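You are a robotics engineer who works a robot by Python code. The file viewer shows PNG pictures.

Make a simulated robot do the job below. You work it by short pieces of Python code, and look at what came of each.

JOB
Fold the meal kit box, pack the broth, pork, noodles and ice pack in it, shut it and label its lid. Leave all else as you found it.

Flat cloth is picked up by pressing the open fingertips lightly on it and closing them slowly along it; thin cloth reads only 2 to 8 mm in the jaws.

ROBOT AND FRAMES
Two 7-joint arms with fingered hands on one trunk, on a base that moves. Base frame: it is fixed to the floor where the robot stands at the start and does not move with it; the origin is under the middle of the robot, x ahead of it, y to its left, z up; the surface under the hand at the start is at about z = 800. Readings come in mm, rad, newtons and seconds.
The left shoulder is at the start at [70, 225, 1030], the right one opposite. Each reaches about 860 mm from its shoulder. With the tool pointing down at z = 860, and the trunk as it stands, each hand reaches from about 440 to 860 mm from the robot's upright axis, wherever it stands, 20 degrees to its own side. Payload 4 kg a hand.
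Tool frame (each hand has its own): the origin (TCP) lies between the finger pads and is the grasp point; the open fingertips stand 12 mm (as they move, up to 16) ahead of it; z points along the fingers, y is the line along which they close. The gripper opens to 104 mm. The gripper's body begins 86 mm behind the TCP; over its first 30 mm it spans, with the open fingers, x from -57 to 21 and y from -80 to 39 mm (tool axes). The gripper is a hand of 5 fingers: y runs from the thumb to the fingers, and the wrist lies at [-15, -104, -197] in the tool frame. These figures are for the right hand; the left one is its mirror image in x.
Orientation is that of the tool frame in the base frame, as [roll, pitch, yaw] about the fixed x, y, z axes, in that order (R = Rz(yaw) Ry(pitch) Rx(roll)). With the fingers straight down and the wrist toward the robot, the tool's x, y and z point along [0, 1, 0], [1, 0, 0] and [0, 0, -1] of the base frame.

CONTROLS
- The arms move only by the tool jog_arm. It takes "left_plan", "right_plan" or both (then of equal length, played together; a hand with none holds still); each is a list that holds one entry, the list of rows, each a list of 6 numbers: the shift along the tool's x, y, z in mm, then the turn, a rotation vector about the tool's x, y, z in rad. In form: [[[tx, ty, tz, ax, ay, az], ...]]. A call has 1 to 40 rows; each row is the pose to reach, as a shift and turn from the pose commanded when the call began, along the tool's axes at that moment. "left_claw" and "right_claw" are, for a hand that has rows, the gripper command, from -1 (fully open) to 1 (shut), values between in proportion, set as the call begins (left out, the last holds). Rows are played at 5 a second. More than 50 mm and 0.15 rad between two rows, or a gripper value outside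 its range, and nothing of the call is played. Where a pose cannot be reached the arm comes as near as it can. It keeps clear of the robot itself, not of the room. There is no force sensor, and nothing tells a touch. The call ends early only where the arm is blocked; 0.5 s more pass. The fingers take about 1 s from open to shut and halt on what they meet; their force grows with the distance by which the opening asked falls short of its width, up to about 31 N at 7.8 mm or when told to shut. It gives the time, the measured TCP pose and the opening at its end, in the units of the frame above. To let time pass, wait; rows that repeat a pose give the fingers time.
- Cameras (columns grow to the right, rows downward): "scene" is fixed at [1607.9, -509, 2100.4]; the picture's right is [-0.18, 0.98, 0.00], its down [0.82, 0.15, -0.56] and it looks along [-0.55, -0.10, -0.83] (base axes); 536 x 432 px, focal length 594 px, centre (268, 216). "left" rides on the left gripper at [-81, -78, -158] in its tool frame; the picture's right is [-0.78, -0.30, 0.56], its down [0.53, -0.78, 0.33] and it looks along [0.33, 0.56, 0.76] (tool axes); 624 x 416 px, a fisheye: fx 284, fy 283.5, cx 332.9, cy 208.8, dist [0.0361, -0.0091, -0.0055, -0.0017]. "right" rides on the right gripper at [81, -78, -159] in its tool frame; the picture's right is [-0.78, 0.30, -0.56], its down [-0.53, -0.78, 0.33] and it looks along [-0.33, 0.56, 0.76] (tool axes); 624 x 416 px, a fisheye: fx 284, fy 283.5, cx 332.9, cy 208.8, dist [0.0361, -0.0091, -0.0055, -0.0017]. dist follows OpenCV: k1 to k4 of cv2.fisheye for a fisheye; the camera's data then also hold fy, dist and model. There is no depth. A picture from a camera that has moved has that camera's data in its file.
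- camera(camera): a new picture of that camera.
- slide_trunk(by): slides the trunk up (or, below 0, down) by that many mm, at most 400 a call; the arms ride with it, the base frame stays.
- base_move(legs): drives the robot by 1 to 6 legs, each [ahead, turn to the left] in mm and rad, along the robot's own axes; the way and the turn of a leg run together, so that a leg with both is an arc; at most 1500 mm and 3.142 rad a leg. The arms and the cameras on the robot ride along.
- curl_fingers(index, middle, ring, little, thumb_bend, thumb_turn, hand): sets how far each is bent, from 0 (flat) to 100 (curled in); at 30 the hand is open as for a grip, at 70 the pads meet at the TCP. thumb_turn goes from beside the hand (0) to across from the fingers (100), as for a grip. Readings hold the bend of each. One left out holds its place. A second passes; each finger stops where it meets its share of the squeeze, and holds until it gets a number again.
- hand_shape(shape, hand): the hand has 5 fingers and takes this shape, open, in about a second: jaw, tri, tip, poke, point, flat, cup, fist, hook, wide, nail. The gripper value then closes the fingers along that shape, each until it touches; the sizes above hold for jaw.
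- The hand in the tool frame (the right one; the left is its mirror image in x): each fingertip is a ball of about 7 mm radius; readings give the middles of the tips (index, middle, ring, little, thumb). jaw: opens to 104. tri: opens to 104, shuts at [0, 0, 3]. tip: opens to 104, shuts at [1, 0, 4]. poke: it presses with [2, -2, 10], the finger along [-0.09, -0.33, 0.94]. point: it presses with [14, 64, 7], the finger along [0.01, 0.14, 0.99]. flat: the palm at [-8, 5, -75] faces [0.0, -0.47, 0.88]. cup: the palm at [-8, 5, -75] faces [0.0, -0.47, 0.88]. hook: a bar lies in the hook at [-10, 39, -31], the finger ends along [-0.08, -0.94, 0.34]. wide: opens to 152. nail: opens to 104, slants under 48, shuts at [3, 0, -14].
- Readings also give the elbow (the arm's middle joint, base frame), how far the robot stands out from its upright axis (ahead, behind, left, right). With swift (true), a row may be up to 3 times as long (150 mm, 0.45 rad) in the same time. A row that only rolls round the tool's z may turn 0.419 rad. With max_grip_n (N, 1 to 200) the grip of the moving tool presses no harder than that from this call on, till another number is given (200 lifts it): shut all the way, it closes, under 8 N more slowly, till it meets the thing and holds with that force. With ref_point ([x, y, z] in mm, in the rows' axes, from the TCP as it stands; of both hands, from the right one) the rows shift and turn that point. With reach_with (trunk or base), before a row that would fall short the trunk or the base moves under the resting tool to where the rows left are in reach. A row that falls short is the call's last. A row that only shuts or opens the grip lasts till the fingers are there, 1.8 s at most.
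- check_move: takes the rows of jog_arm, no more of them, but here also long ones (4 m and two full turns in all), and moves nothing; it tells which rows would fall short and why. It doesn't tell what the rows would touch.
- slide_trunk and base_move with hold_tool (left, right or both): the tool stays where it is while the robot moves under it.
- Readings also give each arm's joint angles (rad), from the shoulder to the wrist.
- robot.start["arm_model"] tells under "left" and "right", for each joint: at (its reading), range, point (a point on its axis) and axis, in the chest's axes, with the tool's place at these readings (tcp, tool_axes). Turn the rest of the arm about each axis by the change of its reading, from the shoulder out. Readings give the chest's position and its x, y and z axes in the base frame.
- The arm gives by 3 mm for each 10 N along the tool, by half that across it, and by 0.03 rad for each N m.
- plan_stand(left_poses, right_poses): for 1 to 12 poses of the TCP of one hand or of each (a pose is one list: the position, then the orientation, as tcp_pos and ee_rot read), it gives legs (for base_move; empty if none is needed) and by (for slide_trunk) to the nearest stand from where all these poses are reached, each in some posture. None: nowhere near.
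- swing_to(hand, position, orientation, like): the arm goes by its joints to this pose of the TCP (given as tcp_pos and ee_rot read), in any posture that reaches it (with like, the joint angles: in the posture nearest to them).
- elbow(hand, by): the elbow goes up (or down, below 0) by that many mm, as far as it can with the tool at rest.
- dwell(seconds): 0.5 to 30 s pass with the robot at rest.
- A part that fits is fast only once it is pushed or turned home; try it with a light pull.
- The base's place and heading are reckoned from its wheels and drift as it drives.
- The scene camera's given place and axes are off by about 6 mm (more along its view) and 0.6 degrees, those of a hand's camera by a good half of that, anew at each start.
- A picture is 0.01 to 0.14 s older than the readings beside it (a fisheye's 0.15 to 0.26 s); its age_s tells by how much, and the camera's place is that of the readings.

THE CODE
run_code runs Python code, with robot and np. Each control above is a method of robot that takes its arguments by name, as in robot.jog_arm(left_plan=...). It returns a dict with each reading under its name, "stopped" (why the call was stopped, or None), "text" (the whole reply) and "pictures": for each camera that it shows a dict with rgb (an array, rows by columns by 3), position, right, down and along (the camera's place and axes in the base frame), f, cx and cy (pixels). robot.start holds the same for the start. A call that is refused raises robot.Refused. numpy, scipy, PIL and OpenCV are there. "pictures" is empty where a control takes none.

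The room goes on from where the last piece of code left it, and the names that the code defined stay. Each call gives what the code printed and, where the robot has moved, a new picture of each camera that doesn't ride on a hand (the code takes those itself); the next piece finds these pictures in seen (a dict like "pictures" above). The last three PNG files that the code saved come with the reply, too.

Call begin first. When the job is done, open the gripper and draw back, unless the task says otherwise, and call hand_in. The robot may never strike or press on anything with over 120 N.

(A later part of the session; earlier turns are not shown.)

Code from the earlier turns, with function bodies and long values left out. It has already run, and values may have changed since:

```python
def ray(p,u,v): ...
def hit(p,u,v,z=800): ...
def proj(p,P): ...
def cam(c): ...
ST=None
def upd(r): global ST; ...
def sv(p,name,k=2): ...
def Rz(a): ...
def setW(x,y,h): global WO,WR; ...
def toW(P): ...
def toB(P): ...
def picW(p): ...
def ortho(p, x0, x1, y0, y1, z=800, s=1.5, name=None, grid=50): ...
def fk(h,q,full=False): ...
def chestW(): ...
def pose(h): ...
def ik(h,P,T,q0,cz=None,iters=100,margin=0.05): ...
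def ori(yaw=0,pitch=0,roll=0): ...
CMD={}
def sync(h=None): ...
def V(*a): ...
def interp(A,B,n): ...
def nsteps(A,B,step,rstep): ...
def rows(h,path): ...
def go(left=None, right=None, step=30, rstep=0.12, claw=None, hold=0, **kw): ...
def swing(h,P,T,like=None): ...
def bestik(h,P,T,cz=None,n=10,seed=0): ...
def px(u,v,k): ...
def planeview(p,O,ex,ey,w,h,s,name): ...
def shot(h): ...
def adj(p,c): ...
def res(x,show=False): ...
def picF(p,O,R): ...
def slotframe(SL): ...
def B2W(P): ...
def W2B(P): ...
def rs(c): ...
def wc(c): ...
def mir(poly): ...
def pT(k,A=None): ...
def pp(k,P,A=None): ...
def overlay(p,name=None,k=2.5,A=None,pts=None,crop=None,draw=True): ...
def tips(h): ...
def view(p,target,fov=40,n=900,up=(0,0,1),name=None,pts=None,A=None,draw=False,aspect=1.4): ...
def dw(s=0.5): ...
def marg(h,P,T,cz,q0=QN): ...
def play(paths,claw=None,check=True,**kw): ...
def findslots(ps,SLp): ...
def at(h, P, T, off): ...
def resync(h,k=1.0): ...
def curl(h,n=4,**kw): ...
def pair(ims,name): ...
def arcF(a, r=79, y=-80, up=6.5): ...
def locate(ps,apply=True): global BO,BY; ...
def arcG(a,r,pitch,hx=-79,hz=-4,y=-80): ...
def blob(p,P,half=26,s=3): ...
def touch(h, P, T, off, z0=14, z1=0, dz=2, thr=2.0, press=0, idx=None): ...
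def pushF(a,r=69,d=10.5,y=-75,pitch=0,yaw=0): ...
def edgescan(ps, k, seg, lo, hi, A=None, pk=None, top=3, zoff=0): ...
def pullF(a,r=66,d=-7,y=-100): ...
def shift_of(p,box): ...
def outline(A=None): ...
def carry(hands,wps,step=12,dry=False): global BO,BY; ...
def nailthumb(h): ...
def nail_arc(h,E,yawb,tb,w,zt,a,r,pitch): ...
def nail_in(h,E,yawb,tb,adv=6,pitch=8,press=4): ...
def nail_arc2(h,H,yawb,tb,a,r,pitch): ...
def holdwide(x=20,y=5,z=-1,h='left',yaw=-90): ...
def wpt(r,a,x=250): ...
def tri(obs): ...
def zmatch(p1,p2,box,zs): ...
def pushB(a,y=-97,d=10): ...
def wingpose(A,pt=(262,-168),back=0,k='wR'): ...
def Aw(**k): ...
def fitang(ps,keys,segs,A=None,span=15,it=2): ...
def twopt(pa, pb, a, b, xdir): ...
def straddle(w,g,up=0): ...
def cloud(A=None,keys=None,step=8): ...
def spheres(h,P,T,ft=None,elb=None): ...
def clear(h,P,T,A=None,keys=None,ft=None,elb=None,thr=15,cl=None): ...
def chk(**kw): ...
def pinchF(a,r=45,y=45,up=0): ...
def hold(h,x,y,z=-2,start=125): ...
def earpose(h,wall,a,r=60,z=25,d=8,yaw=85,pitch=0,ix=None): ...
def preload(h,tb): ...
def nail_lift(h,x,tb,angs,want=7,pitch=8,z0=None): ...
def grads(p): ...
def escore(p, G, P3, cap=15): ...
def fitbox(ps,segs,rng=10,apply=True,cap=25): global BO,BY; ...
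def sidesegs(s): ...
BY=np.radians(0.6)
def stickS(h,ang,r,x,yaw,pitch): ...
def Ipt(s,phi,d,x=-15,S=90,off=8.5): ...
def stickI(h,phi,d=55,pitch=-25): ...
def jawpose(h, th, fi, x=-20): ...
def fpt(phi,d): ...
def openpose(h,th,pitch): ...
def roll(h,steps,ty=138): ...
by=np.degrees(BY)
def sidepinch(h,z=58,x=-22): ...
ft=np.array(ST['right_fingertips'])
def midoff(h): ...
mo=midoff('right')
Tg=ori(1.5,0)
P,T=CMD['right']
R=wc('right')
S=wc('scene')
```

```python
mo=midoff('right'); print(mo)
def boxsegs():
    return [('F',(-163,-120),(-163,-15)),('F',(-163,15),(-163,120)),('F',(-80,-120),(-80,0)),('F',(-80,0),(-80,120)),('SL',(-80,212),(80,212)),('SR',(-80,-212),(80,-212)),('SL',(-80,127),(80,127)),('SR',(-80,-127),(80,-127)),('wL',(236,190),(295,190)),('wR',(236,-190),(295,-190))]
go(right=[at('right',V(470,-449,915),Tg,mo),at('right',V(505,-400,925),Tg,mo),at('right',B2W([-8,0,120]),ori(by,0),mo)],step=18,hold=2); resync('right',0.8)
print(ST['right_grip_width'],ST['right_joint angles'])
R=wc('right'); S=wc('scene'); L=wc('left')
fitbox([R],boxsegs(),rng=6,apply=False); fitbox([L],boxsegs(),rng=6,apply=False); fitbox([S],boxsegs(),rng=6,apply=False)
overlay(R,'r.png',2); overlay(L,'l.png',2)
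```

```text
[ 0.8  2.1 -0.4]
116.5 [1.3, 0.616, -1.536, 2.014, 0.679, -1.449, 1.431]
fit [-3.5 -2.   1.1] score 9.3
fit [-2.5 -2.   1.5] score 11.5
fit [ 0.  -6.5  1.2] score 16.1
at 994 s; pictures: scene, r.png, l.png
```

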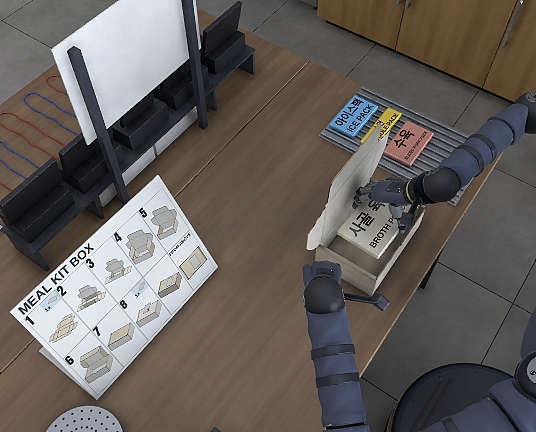

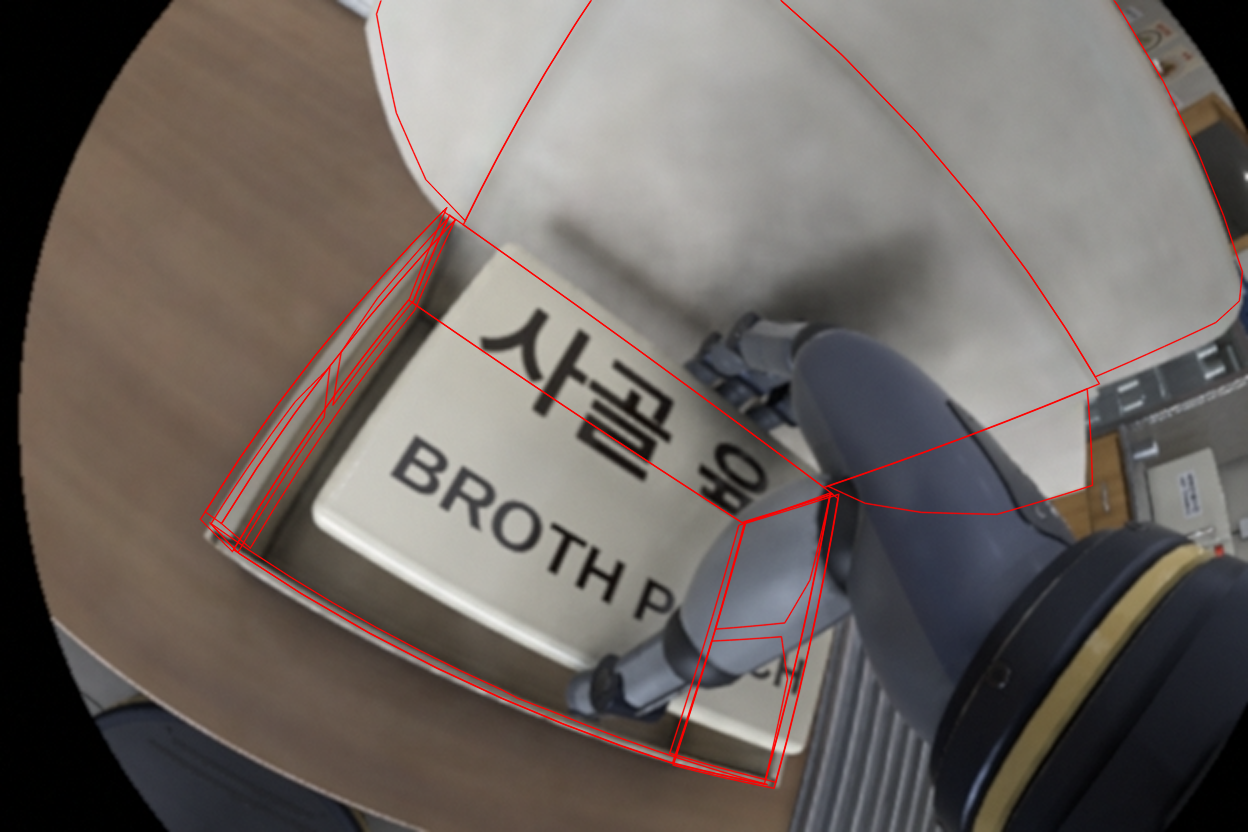

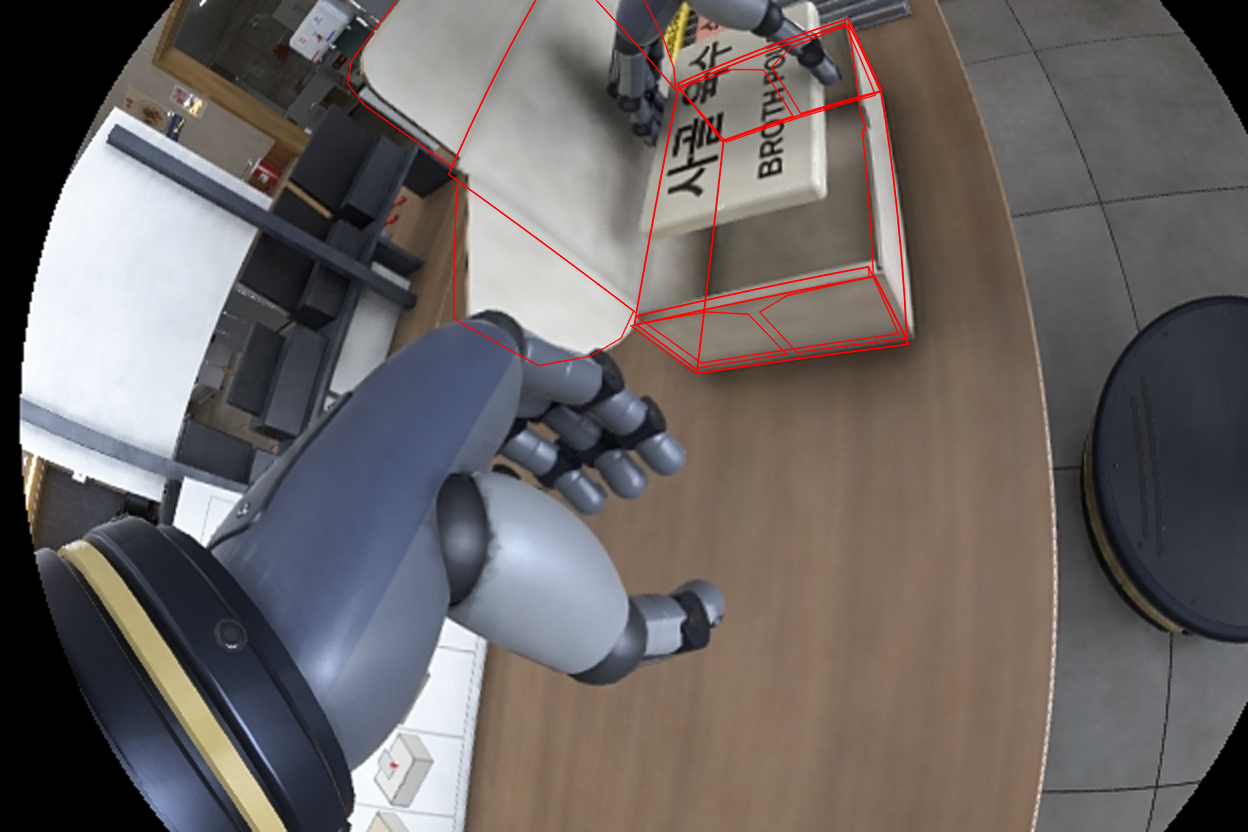

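```python
BO=B2W([-3,-2,0]); BY+=np.radians(1.3); by=np.degrees(BY); Tb=ori(by,0)
go(right=at('right',B2W([-3,0,100]),Tb,mo),hold=1)
go(right=at('right',B2W([-3,0,25]),Tb,mo),step=10,hold=1); print(W2B(tips('right'))[[0,1,4]])
go(right=at('right',B2W([-3,0,7]),Tb,mo),step=5,hold=2); print(W2B(tips('right'))[[0,1,4]])
L=wc('left'); q=view(L,B2W([0,0,50]),fov=45,name='v.png')
go(right=(None,None),claw={'right':-0.635},hold=6); print(W2B(tips('right'))[[0,1,4]],ST['right_grip_width'])
P,T=CMD['right']
go(right=(P+V(0,0,30),None),step=6,hold=1)
go(right=(P+V(-3,0,125),None),claw={'right':-0.4},step=15,hold=1)
R=wc('right'); S=wc('scene'); overlay(R,'r.png',2); overlay(S,'s.png',4,crop=(260,80,530,330))
```

```text
[[ 62.3   5.2  26.8]
 [ 60.9 -12.   24.6]
 [-64.9  -0.2  25.1]]
[[ 61.2   6.2  11.2]
 [ 59.9 -11.    9. ]
 [-66.    0.8   9.5]]
[[ 65.    5.7  13.5]
 [ 65.3 -11.4  11. ]
 [-70.7   0.9  11.5]] 125.7
at 1004 s; pictures: scene, v.png, r.png, s.png
```

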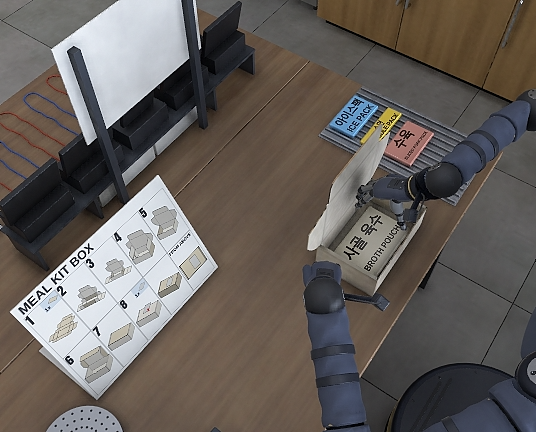

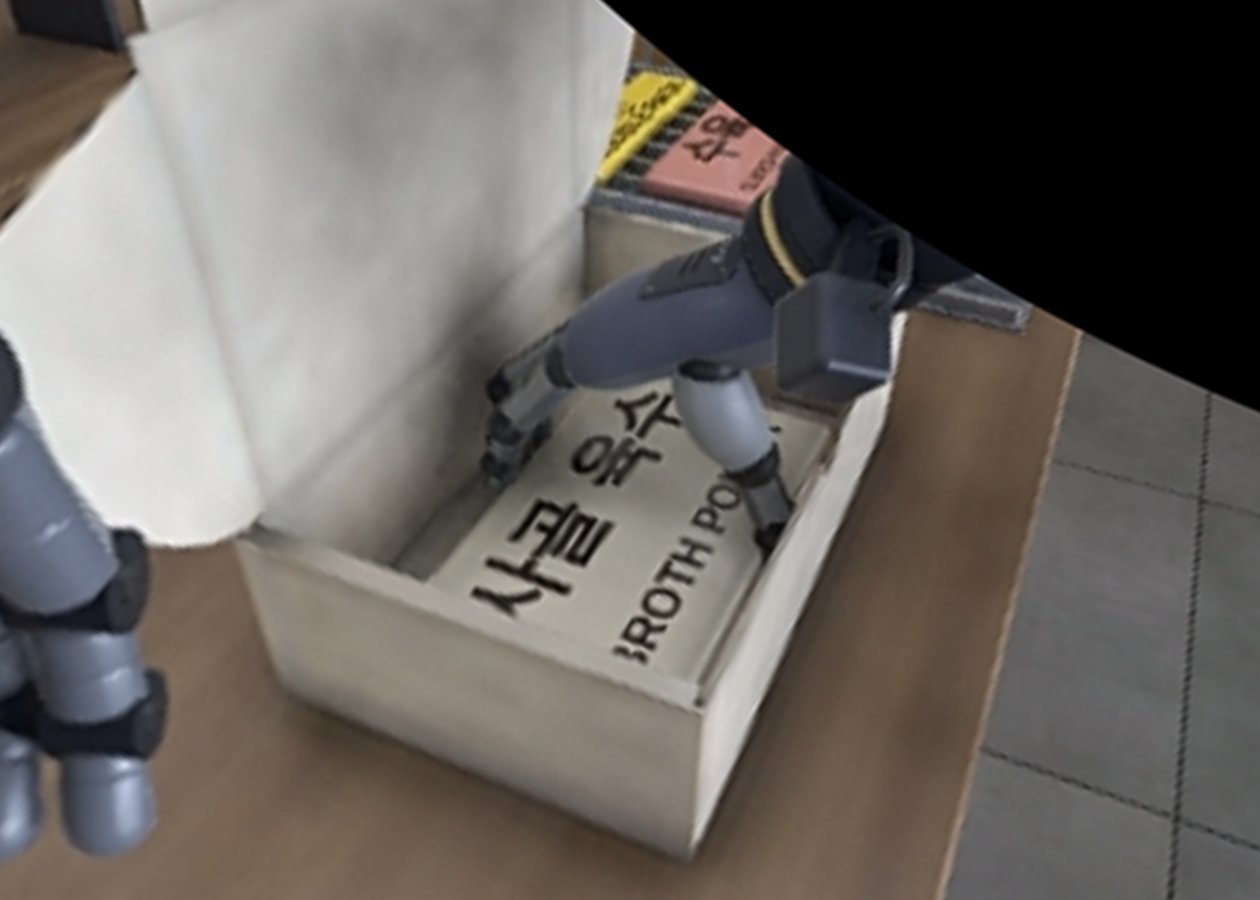

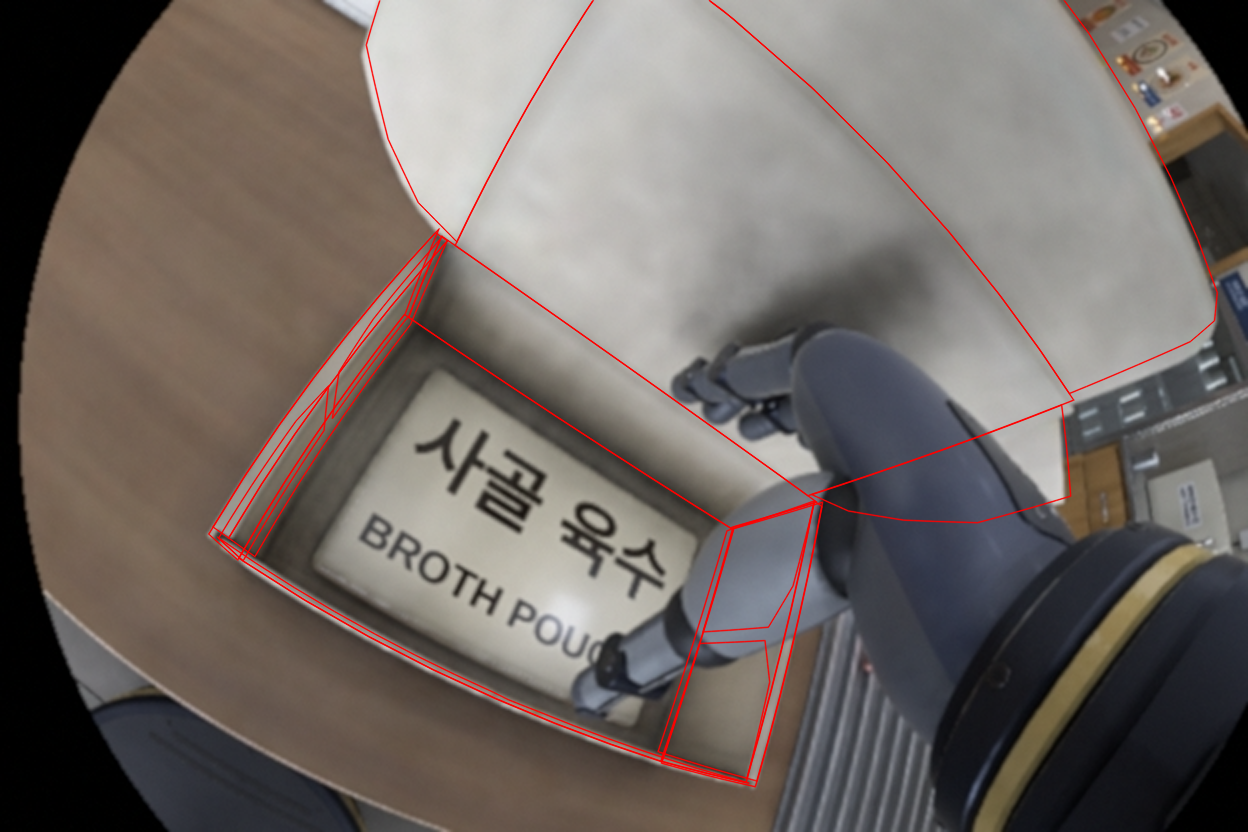

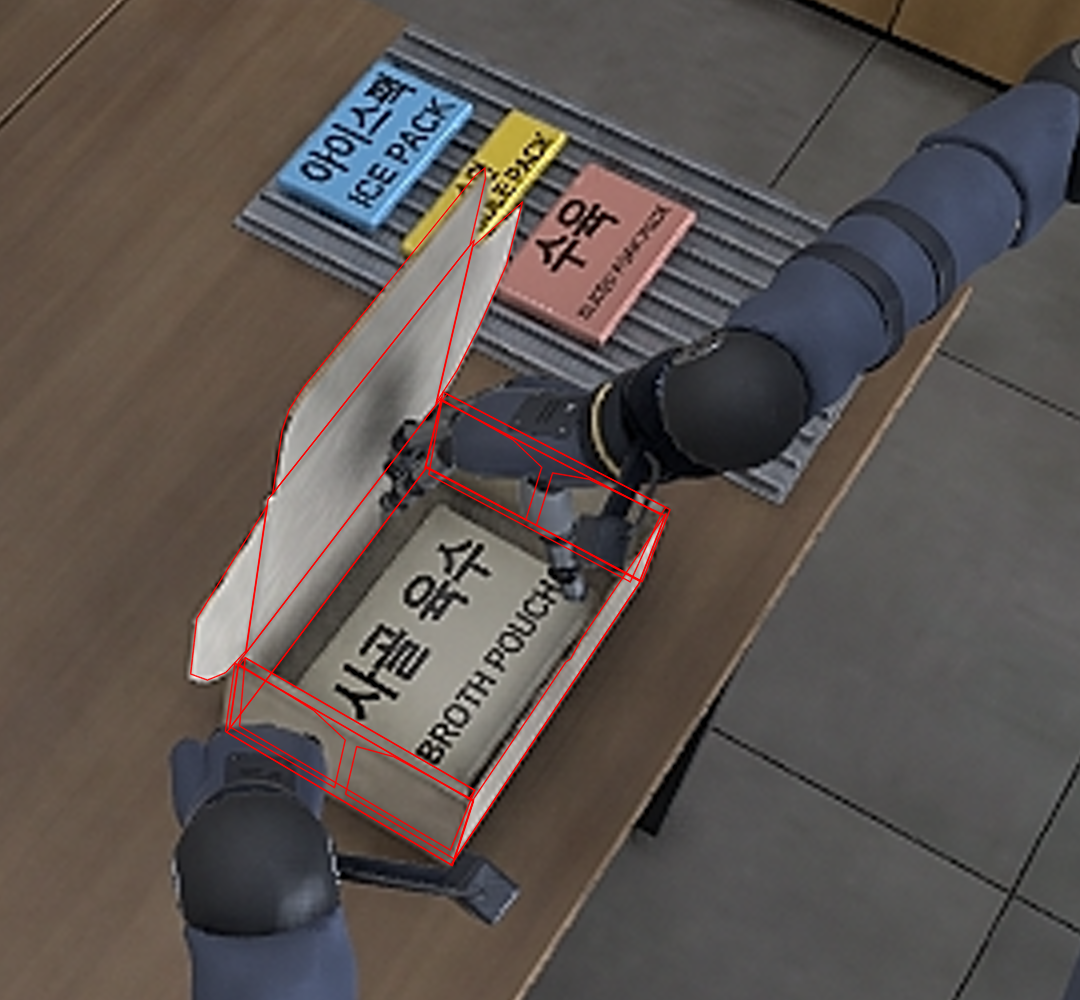

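```python
P,T=CMD['right']
go(right=[(P+V(-8,0,10),None),(V(505,-400,940),Tg),(V(590,-432,915),Tg)],step=28,claw={'right':-0.2})
upd(robot.hand_shape(shape='jaw',hand='right')); dw(1.0)
go(right=(None,None),claw={'right':-0.83},hold=4); resync('right',0.8)
print(ST['right_fingertips'],ST['right_grip_width'])
R=wc('right')
ortho(R,520,820,-560,-330,z=833,s=4,name='o.png',grid=20)
```

```text
[[5.9, 54.7, 4.2], [-11.7, 55.1, 4.2], [-26.8, 55.5, 0.0], [-42.7, 54.1, -17.9], [0.6, -55.6, 3.1]] 93.7
at 1011 s; pictures: scene, o.png
```

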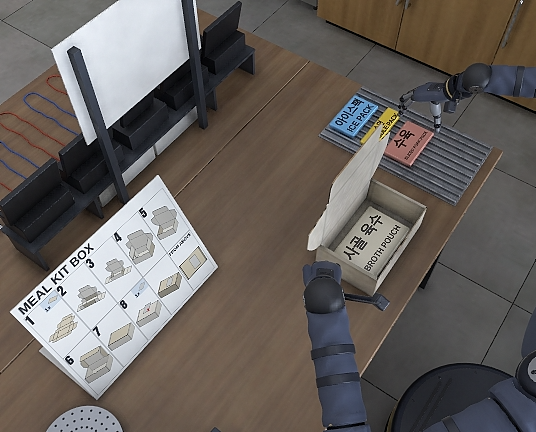

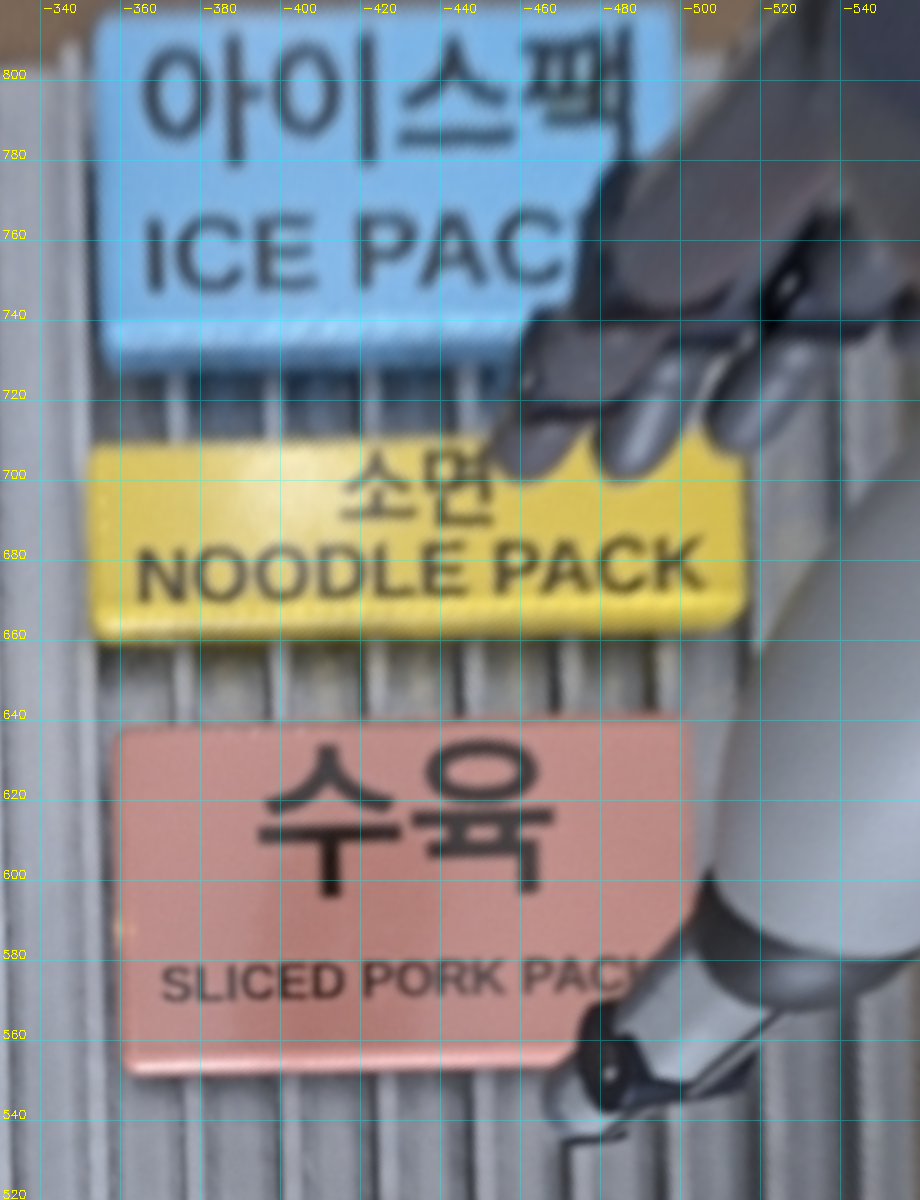

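```python
mo=midoff('right')
go(right=at('right',V(598,-431,848),Tg,mo),step=20,hold=2); resync('right',0.8); go(right=at('right',V(598,-431,845),Tg,mo),hold=1)
R=wc('right'); overlay(R,'r0.png',2,pts=tips('right')*V(1,1,0)+V(0,0,830),draw=False)
go(right=at('right',V(598,-431,821.5),Tg,mo),step=7,hold=2); print(tips('right')[[0,1,4]])
go(right=(None,None),claw={'right':1},hold=8,max_grip_n=22); print(tips('right')[[0,1,4]],ST['right_grip_width'])
P,T=CMD['right']
go(right=(P+V(0,0,28),None),step=6,hold=3); print(tips('right')[[0,1,4]],ST['right_grip_width'])
R=wc('right'); S=wc('scene')
overlay(R,'r.png',2,draw=False)
q=view(S,V(600,-432,850),fov=11,name='v.png'); 
```

```text
[[ 654.  -421.   821.3]
 [ 652.7 -439.3  821.2]
 [ 541.8 -429.9  822.3]]
[[ 649.2 -421.6  820.5]
 [ 647.9 -438.7  820.2]
 [ 549.5 -429.2  822.7]] 85.7
[[ 648.9 -423.   847.9]
 [ 648.9 -440.2  847.5]
 [ 550.2 -431.7  850. ]] 86.6
at 1019 s; pictures: scene, r0.png, r.png, v.png
```

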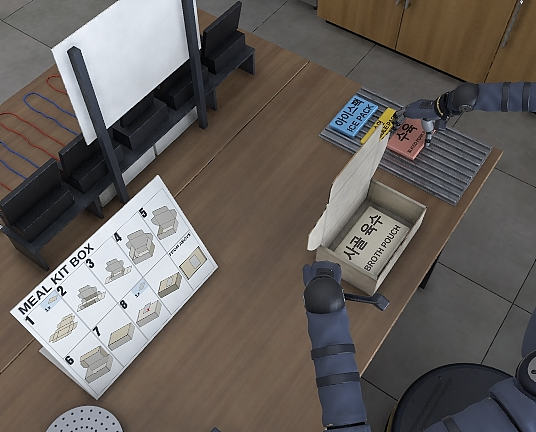

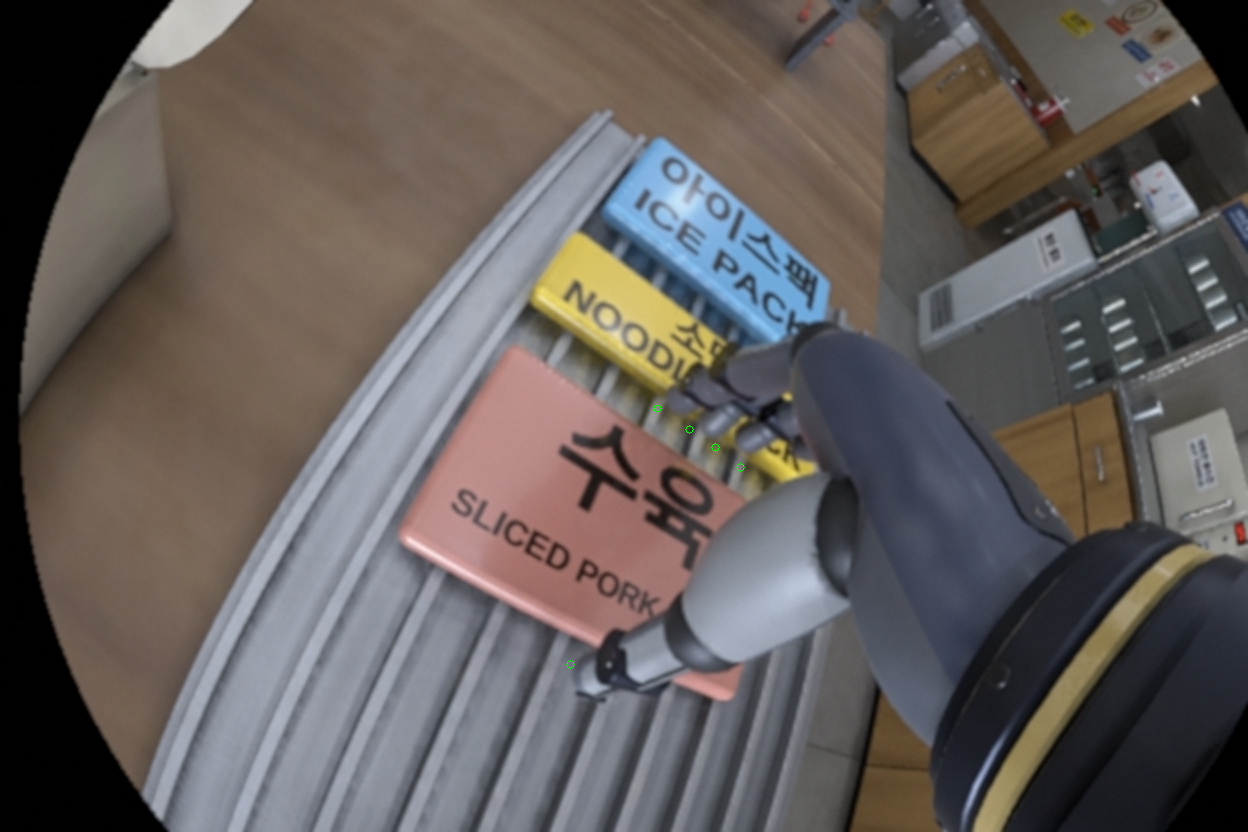

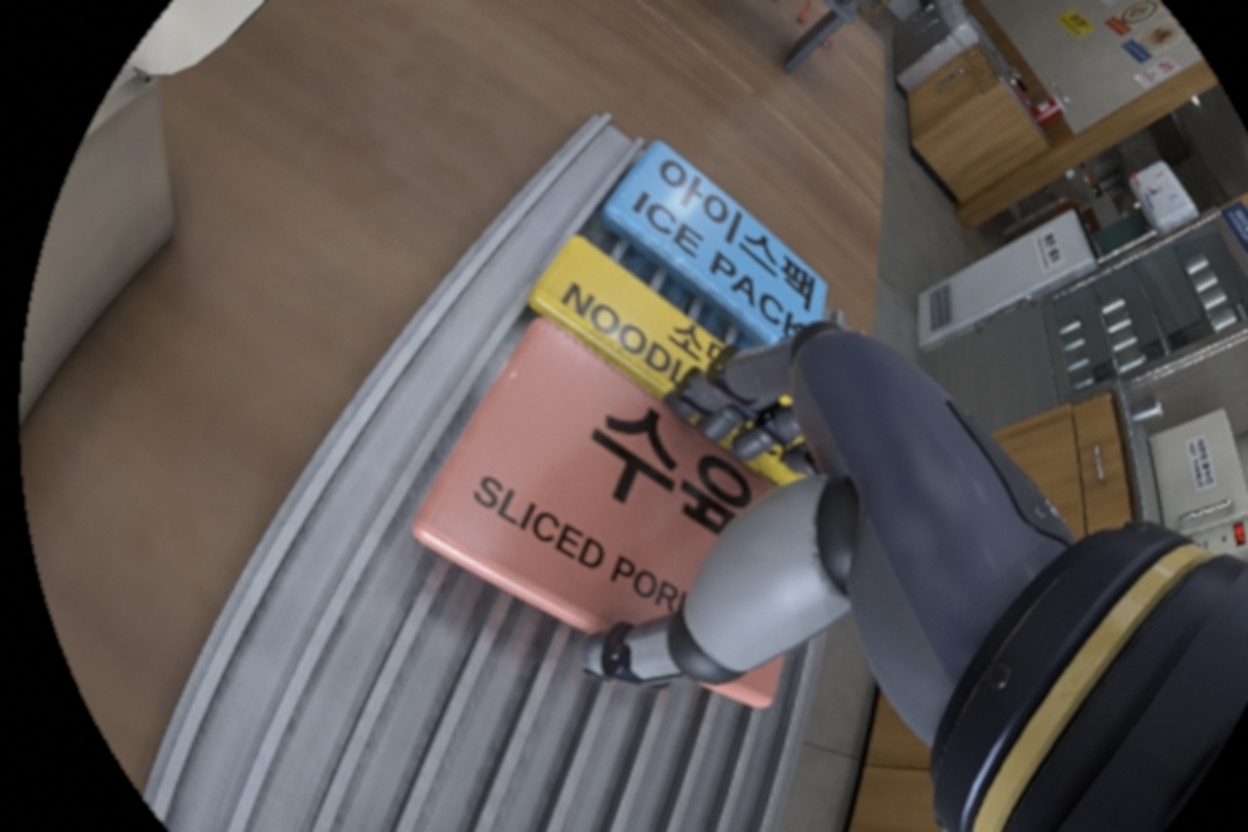

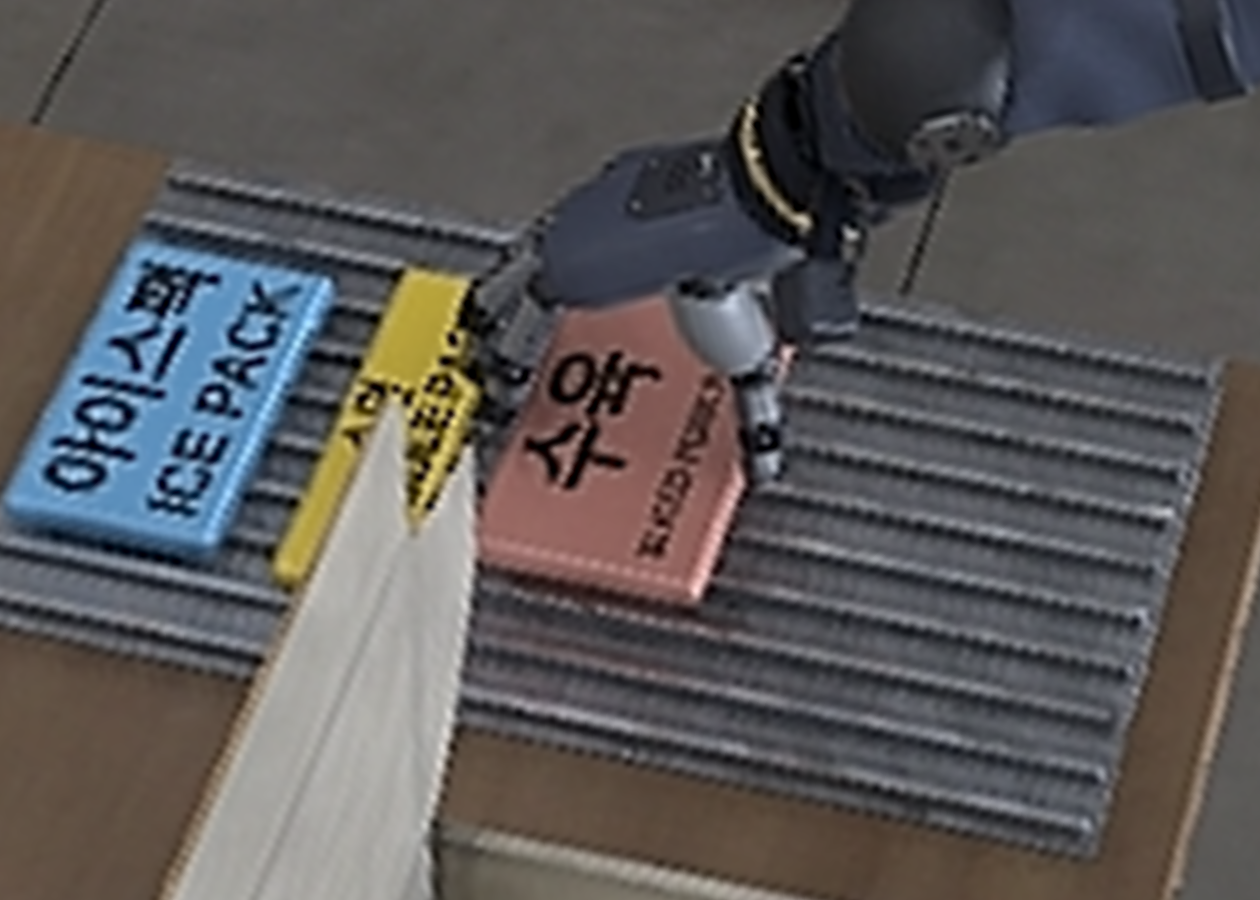

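```python
mo=midoff('right')
def tobox(x,z,pitch=0,y=0,via=None):
    T=ori(by,pitch); P0=CMD['right'][0]
    go(right=[(V(P0[0],P0[1],915),Tg),at('right',V(515,-390,925),Tg,mo),at('right',B2W([min(x,0),y,120]),T,mo),at('right',B2W([x,y,100]),T,mo)],step=22,hold=1); resync('right',0.8)
    print('grip',ST['right_grip_width'])
    go(right=at('right',B2W([x,y,z+16]),T,mo),step=12,hold=1); print(W2B(tips('right'))[[0,1,4]].round(1).tolist())
    go(right=at('right',B2W([x,y,z]),T,mo),step=5,hold=2); print(W2B(tips('right'))[[0,1,4]].round(1).tolist())
tobox(9,29)
L=wc('left'); q=view(L,B2W([0,0,50]),fov=45,name='v.png')
go(right=(None,None),claw={'right':-0.77},hold=6,max_grip_n=200); print(W2B(tips('right'))[[0,1,4]],ST['right_grip_width'])
P,T=CMD['right']
go(right=(P+V(0,0,28),None),step=6,hold=1)
go(right=(P+V(-12,0,105),None),claw={'right':-0.3},step=15,hold=1)
R=wc('right'); S=wc('scene'); overlay(R,'r.png',2)
def bortho(p,z,name='o.png',s=4): return ortho(picF(p,BO,Rz(BY)),-100,100,-140,140,z=z,s=s,name=name,grid=20)
bortho(R,37);
```

```text
grip 87.5
[[59.1, 6.7, 42.4], [57.3, -10.4, 42.6], [-41.2, 0.7, 45.3]]
[[58.8, 6.2, 28.7], [57.0, -10.9, 28.9], [-42.2, 0.1, 31.1]]
[[ 54.4   5.8  28.3]
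 [ 59.3 -10.7  28.9]
 [-45.3   0.2  30.9]] 90.5
at 1032 s; pictures: scene, v.png, r.png, o.png
```

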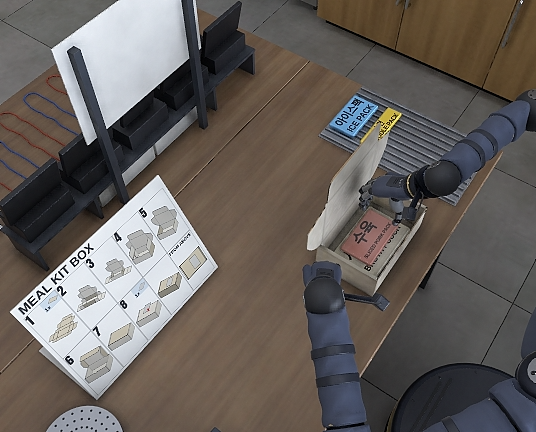

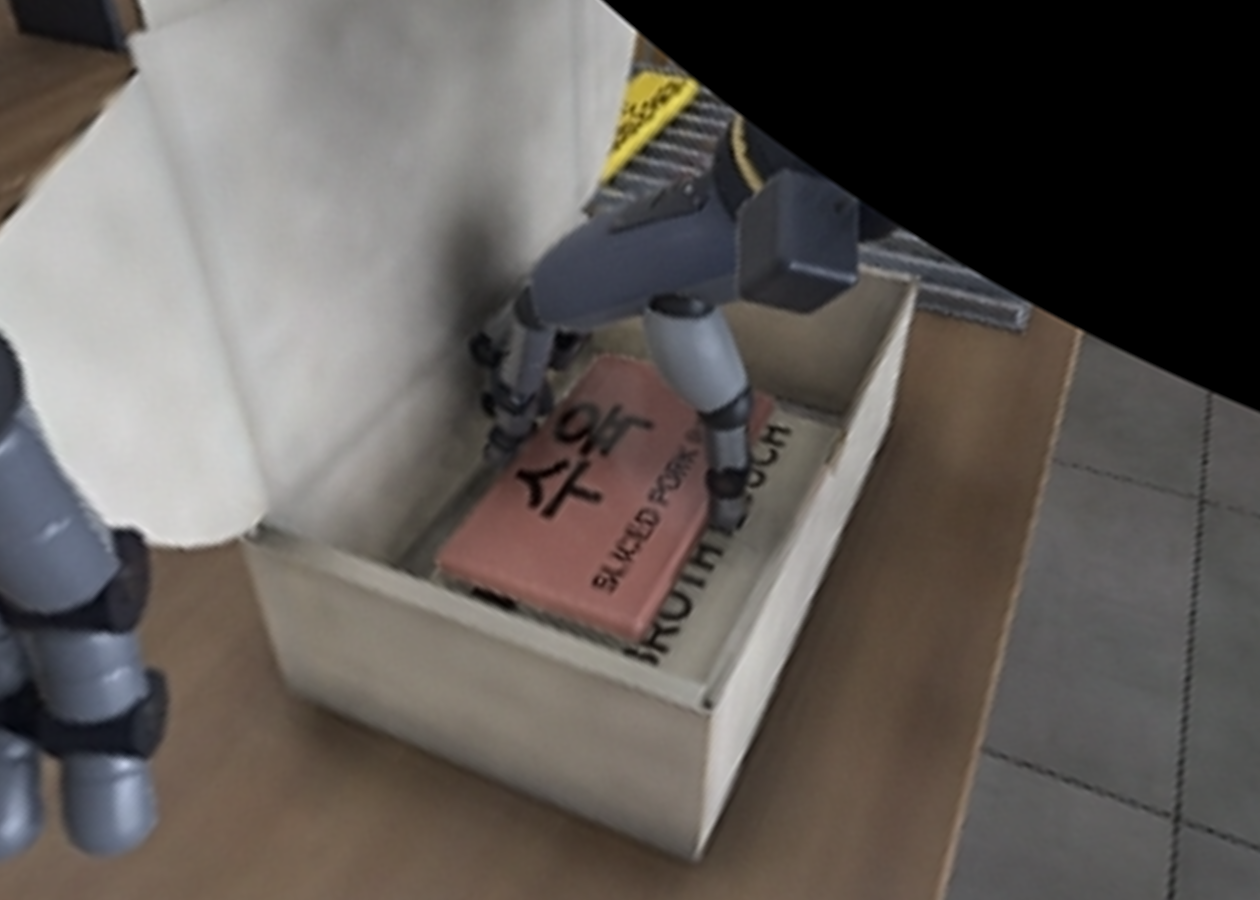

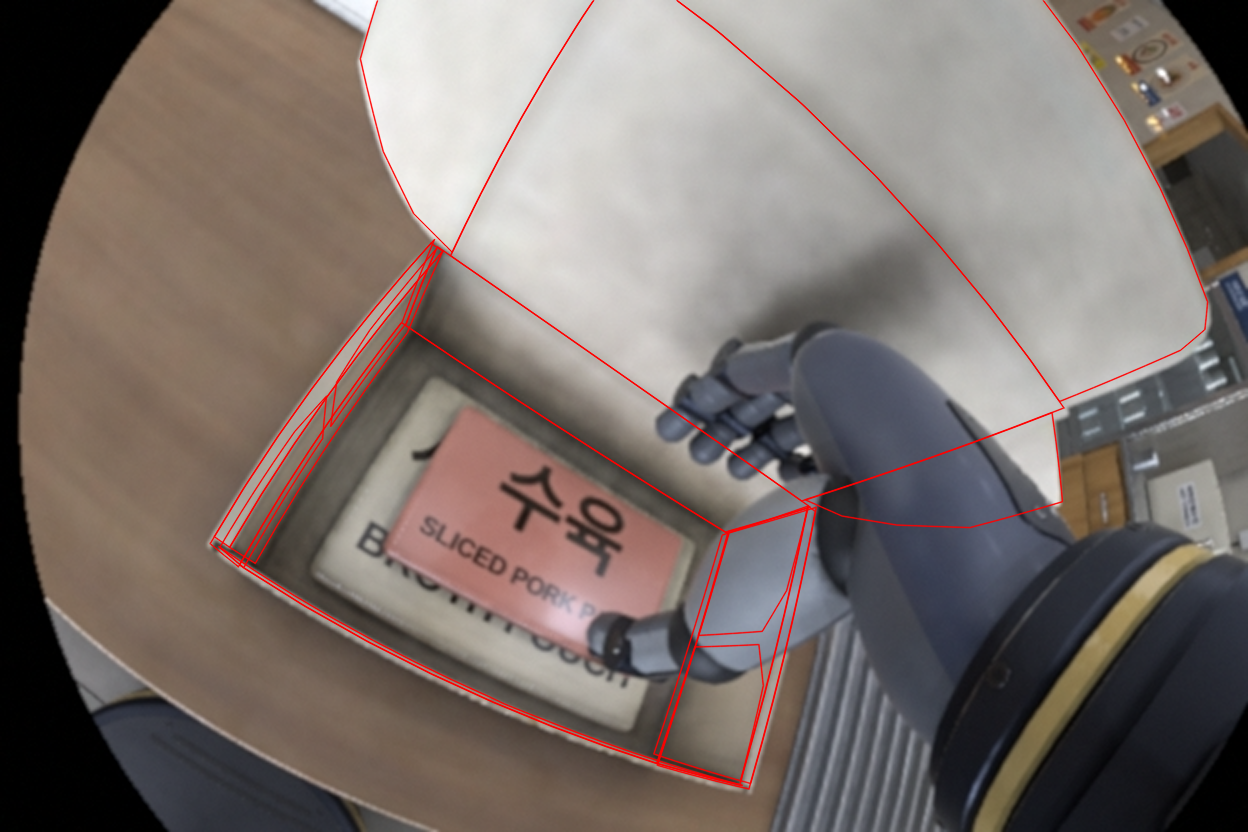

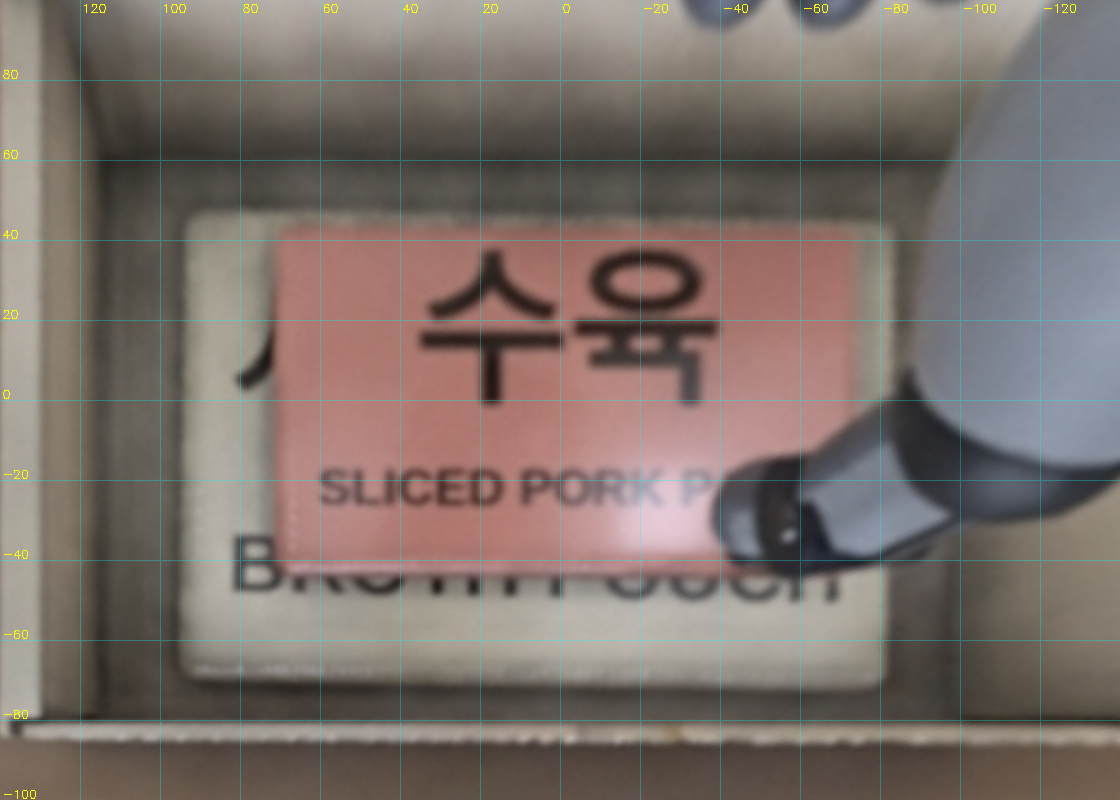

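```python
go(right=[(V(505,-400,945),Tg),(V(660,-434,915),Tg)],step=28)
upd(robot.hand_shape(shape='tip',hand='left')); dw(1.5)
go(left=(None,None),claw={'left':-0.7},hold=4); print(ST['left_fingertips'])
ft=np.array(ST['left_fingertips']); mt=(ft[0]+ft[4])/2
d=ft[0]-ft[4]; dy=np.degrees(np.arctan2(d[0],d[1])); Tl=ori(by-90-dy,0); print(dy, W2B(at('left',B2W([-55,0,29]),Tl,mt)[0]+ft@Tl.T))
print(clear('left',*at('left',B2W([-55,0,29]),Tl,mt)), clear('left',*at('left',B2W([-15,0,29]),Tl,mt)))
go(left=[at('left',B2W([-50,0,130]),Tl,mt),at('left',B2W([-54,0,60]),Tl,mt)],step=22,hold=1); resync('left',0.8)
go(left=at('left',B2W([-55,0,30]),Tl,mt),step=8,hold=1); print(W2B(tips('left')))
go(left=at('left',B2W([-15,0,30]),Tl,mt),step=5,hold=2); print(W2B(tips('left'))[[0,4]])
go(left=[at('left',B2W([-25,0,32]),Tl,mt),at('left',B2W([-30,0,125]),Tl,mt)],step=15,hold=1)
L=wc('left'); S=wc('scene'); bortho(L,37); overlay(S,'s.png',4,crop=(260,80,530,330))
```

```text
left err [-3.  -0.1  3.8] 0.003
[[0.4, 51.6, 3.8], [8.6, -4.2, -46.3], [24.5, -6.9, -55.4], [36.0, -7.8, -61.1], [-0.2, -51.6, 2.5]]
0.33311124392136665 [[-55.  -51.6  28.4]
 [-46.5   4.2  78.4]
 [-30.6   6.8  87.5]
 [-19.1   7.6  93.2]
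 [-55.   51.6  29.6]]
{('f0', 'F'): 9, ('f4', 'F'): 14} {}
left err [-2.7 -0.8  4.6] 0.004
[[-57.  -51.2  29.4]
 [-48.1   4.5  79.5]
 [-32.7   7.5  88.2]
 [-20.7   7.7  94.3]
 [-56.2  52.   30.7]]
[[-16.9 -50.5  28.1]
 [-16.2  52.7  29.4]]
at 1050 s; pictures: scene, o.png, s.png
```

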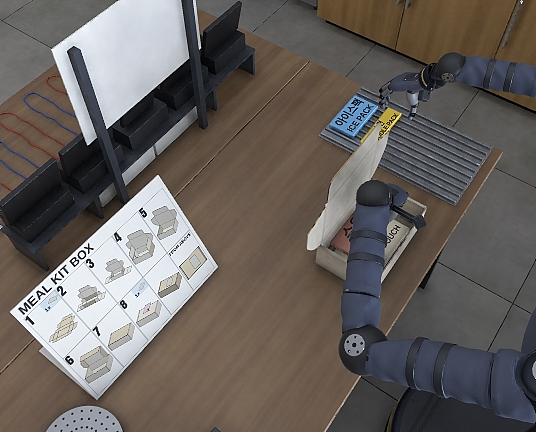

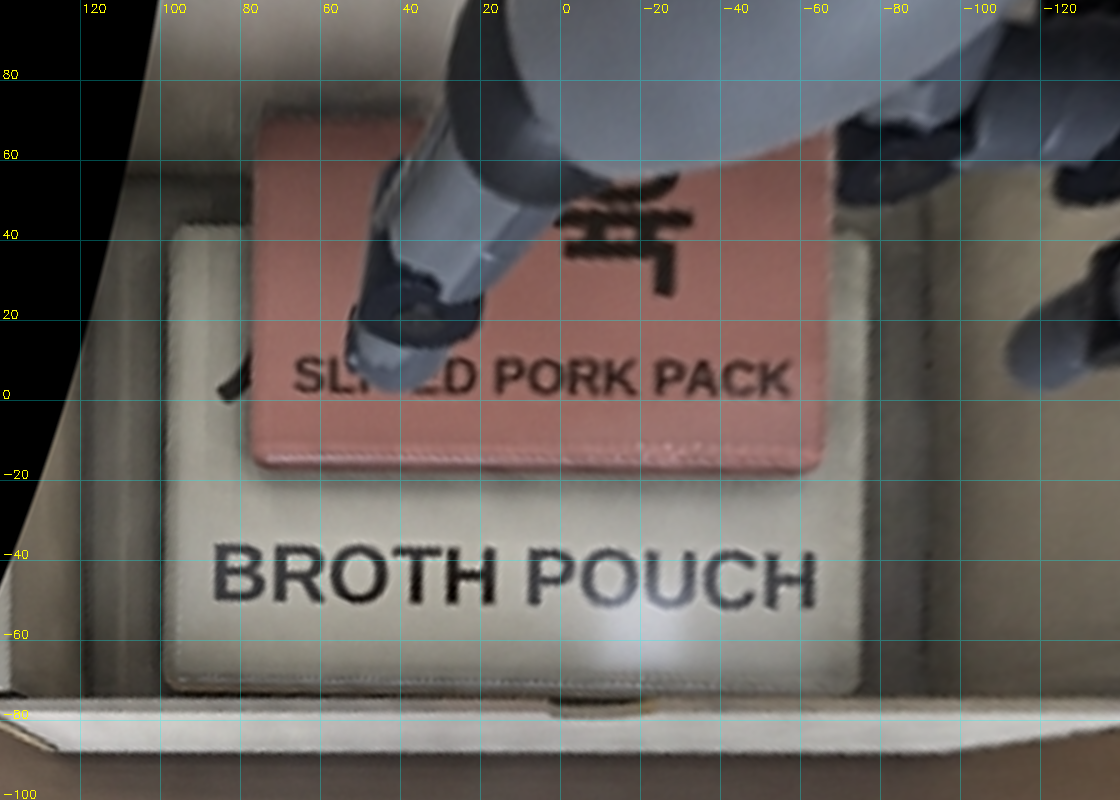

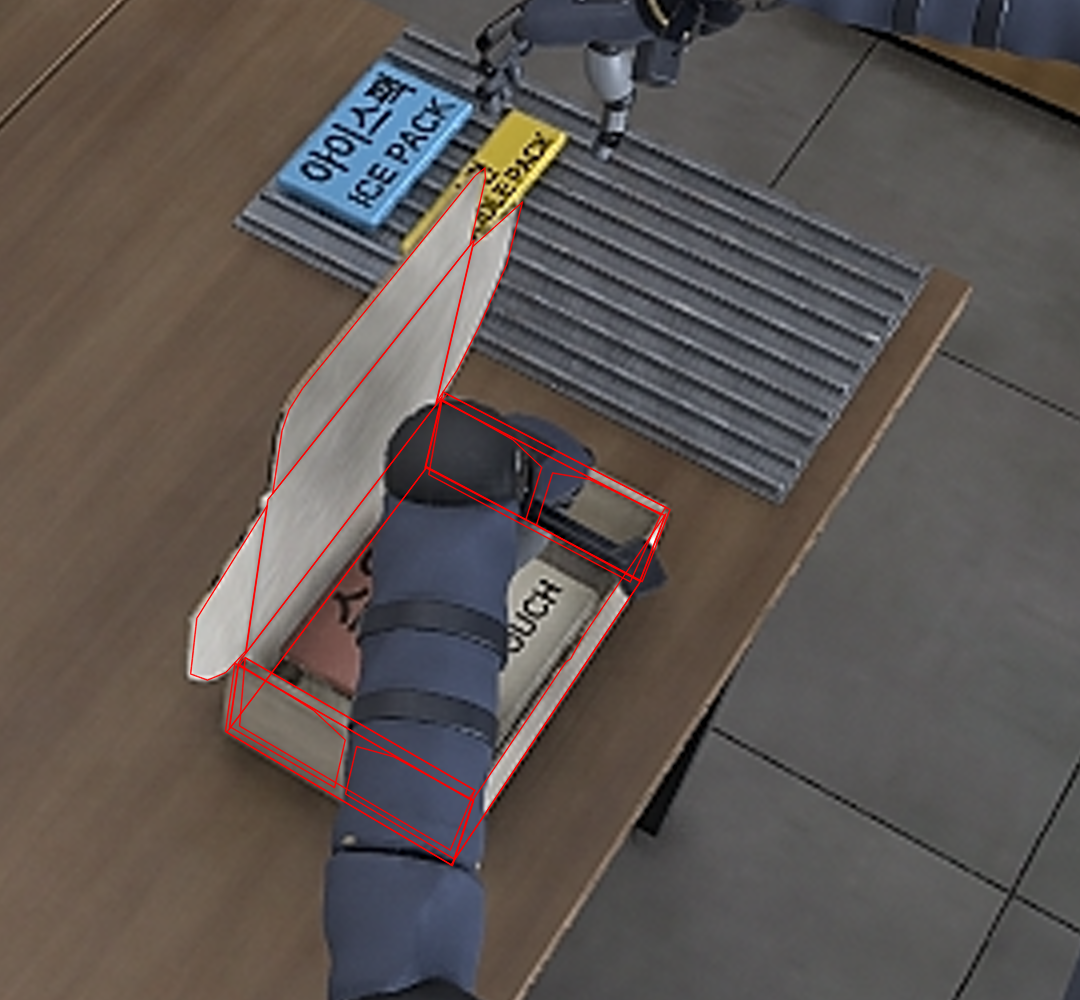

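```python
go(left=[at('left',B2W([-28,3,32]),Tl,mt),at('left',B2W([-10,3,30]),Tl,mt)],step=8,hold=2); print(W2B(tips('left'))[[0,4]])
go(left=[at('left',B2W([-22,3,32]),Tl,mt),at('left',B2W([-30,0,125]),Tl,mt)],step=15,hold=1)
L=wc('left'); bortho(L,37)
go(left=(V(440,200,985),ori(-60,0)),right=(V(690,-434,900),Tg),claw={'right':-0.08},step=25,hold=1); resync('right',0.8)
print(ST['right_fingertips'],ST['right_grip_width'])
R=wc('right')
ortho(R,620,860,-560,-330,z=830,s=4,name='o2.png',grid=20); print(R['position'])
```

```text
[[-10.6 -47.6  29.8]
 [-10.8  56.   30.3]]
[[5.8, 34.9, 4.1], [-11.9, 35.1, 3.8], [-26.9, 36.1, 0.0], [-43.6, 38.4, -12.8], [0.3, -35.9, 3.2]] 55.5
[ 605.8 -357.4 1064.9]
at 1059 s; pictures: scene, o.png, o2.png
```

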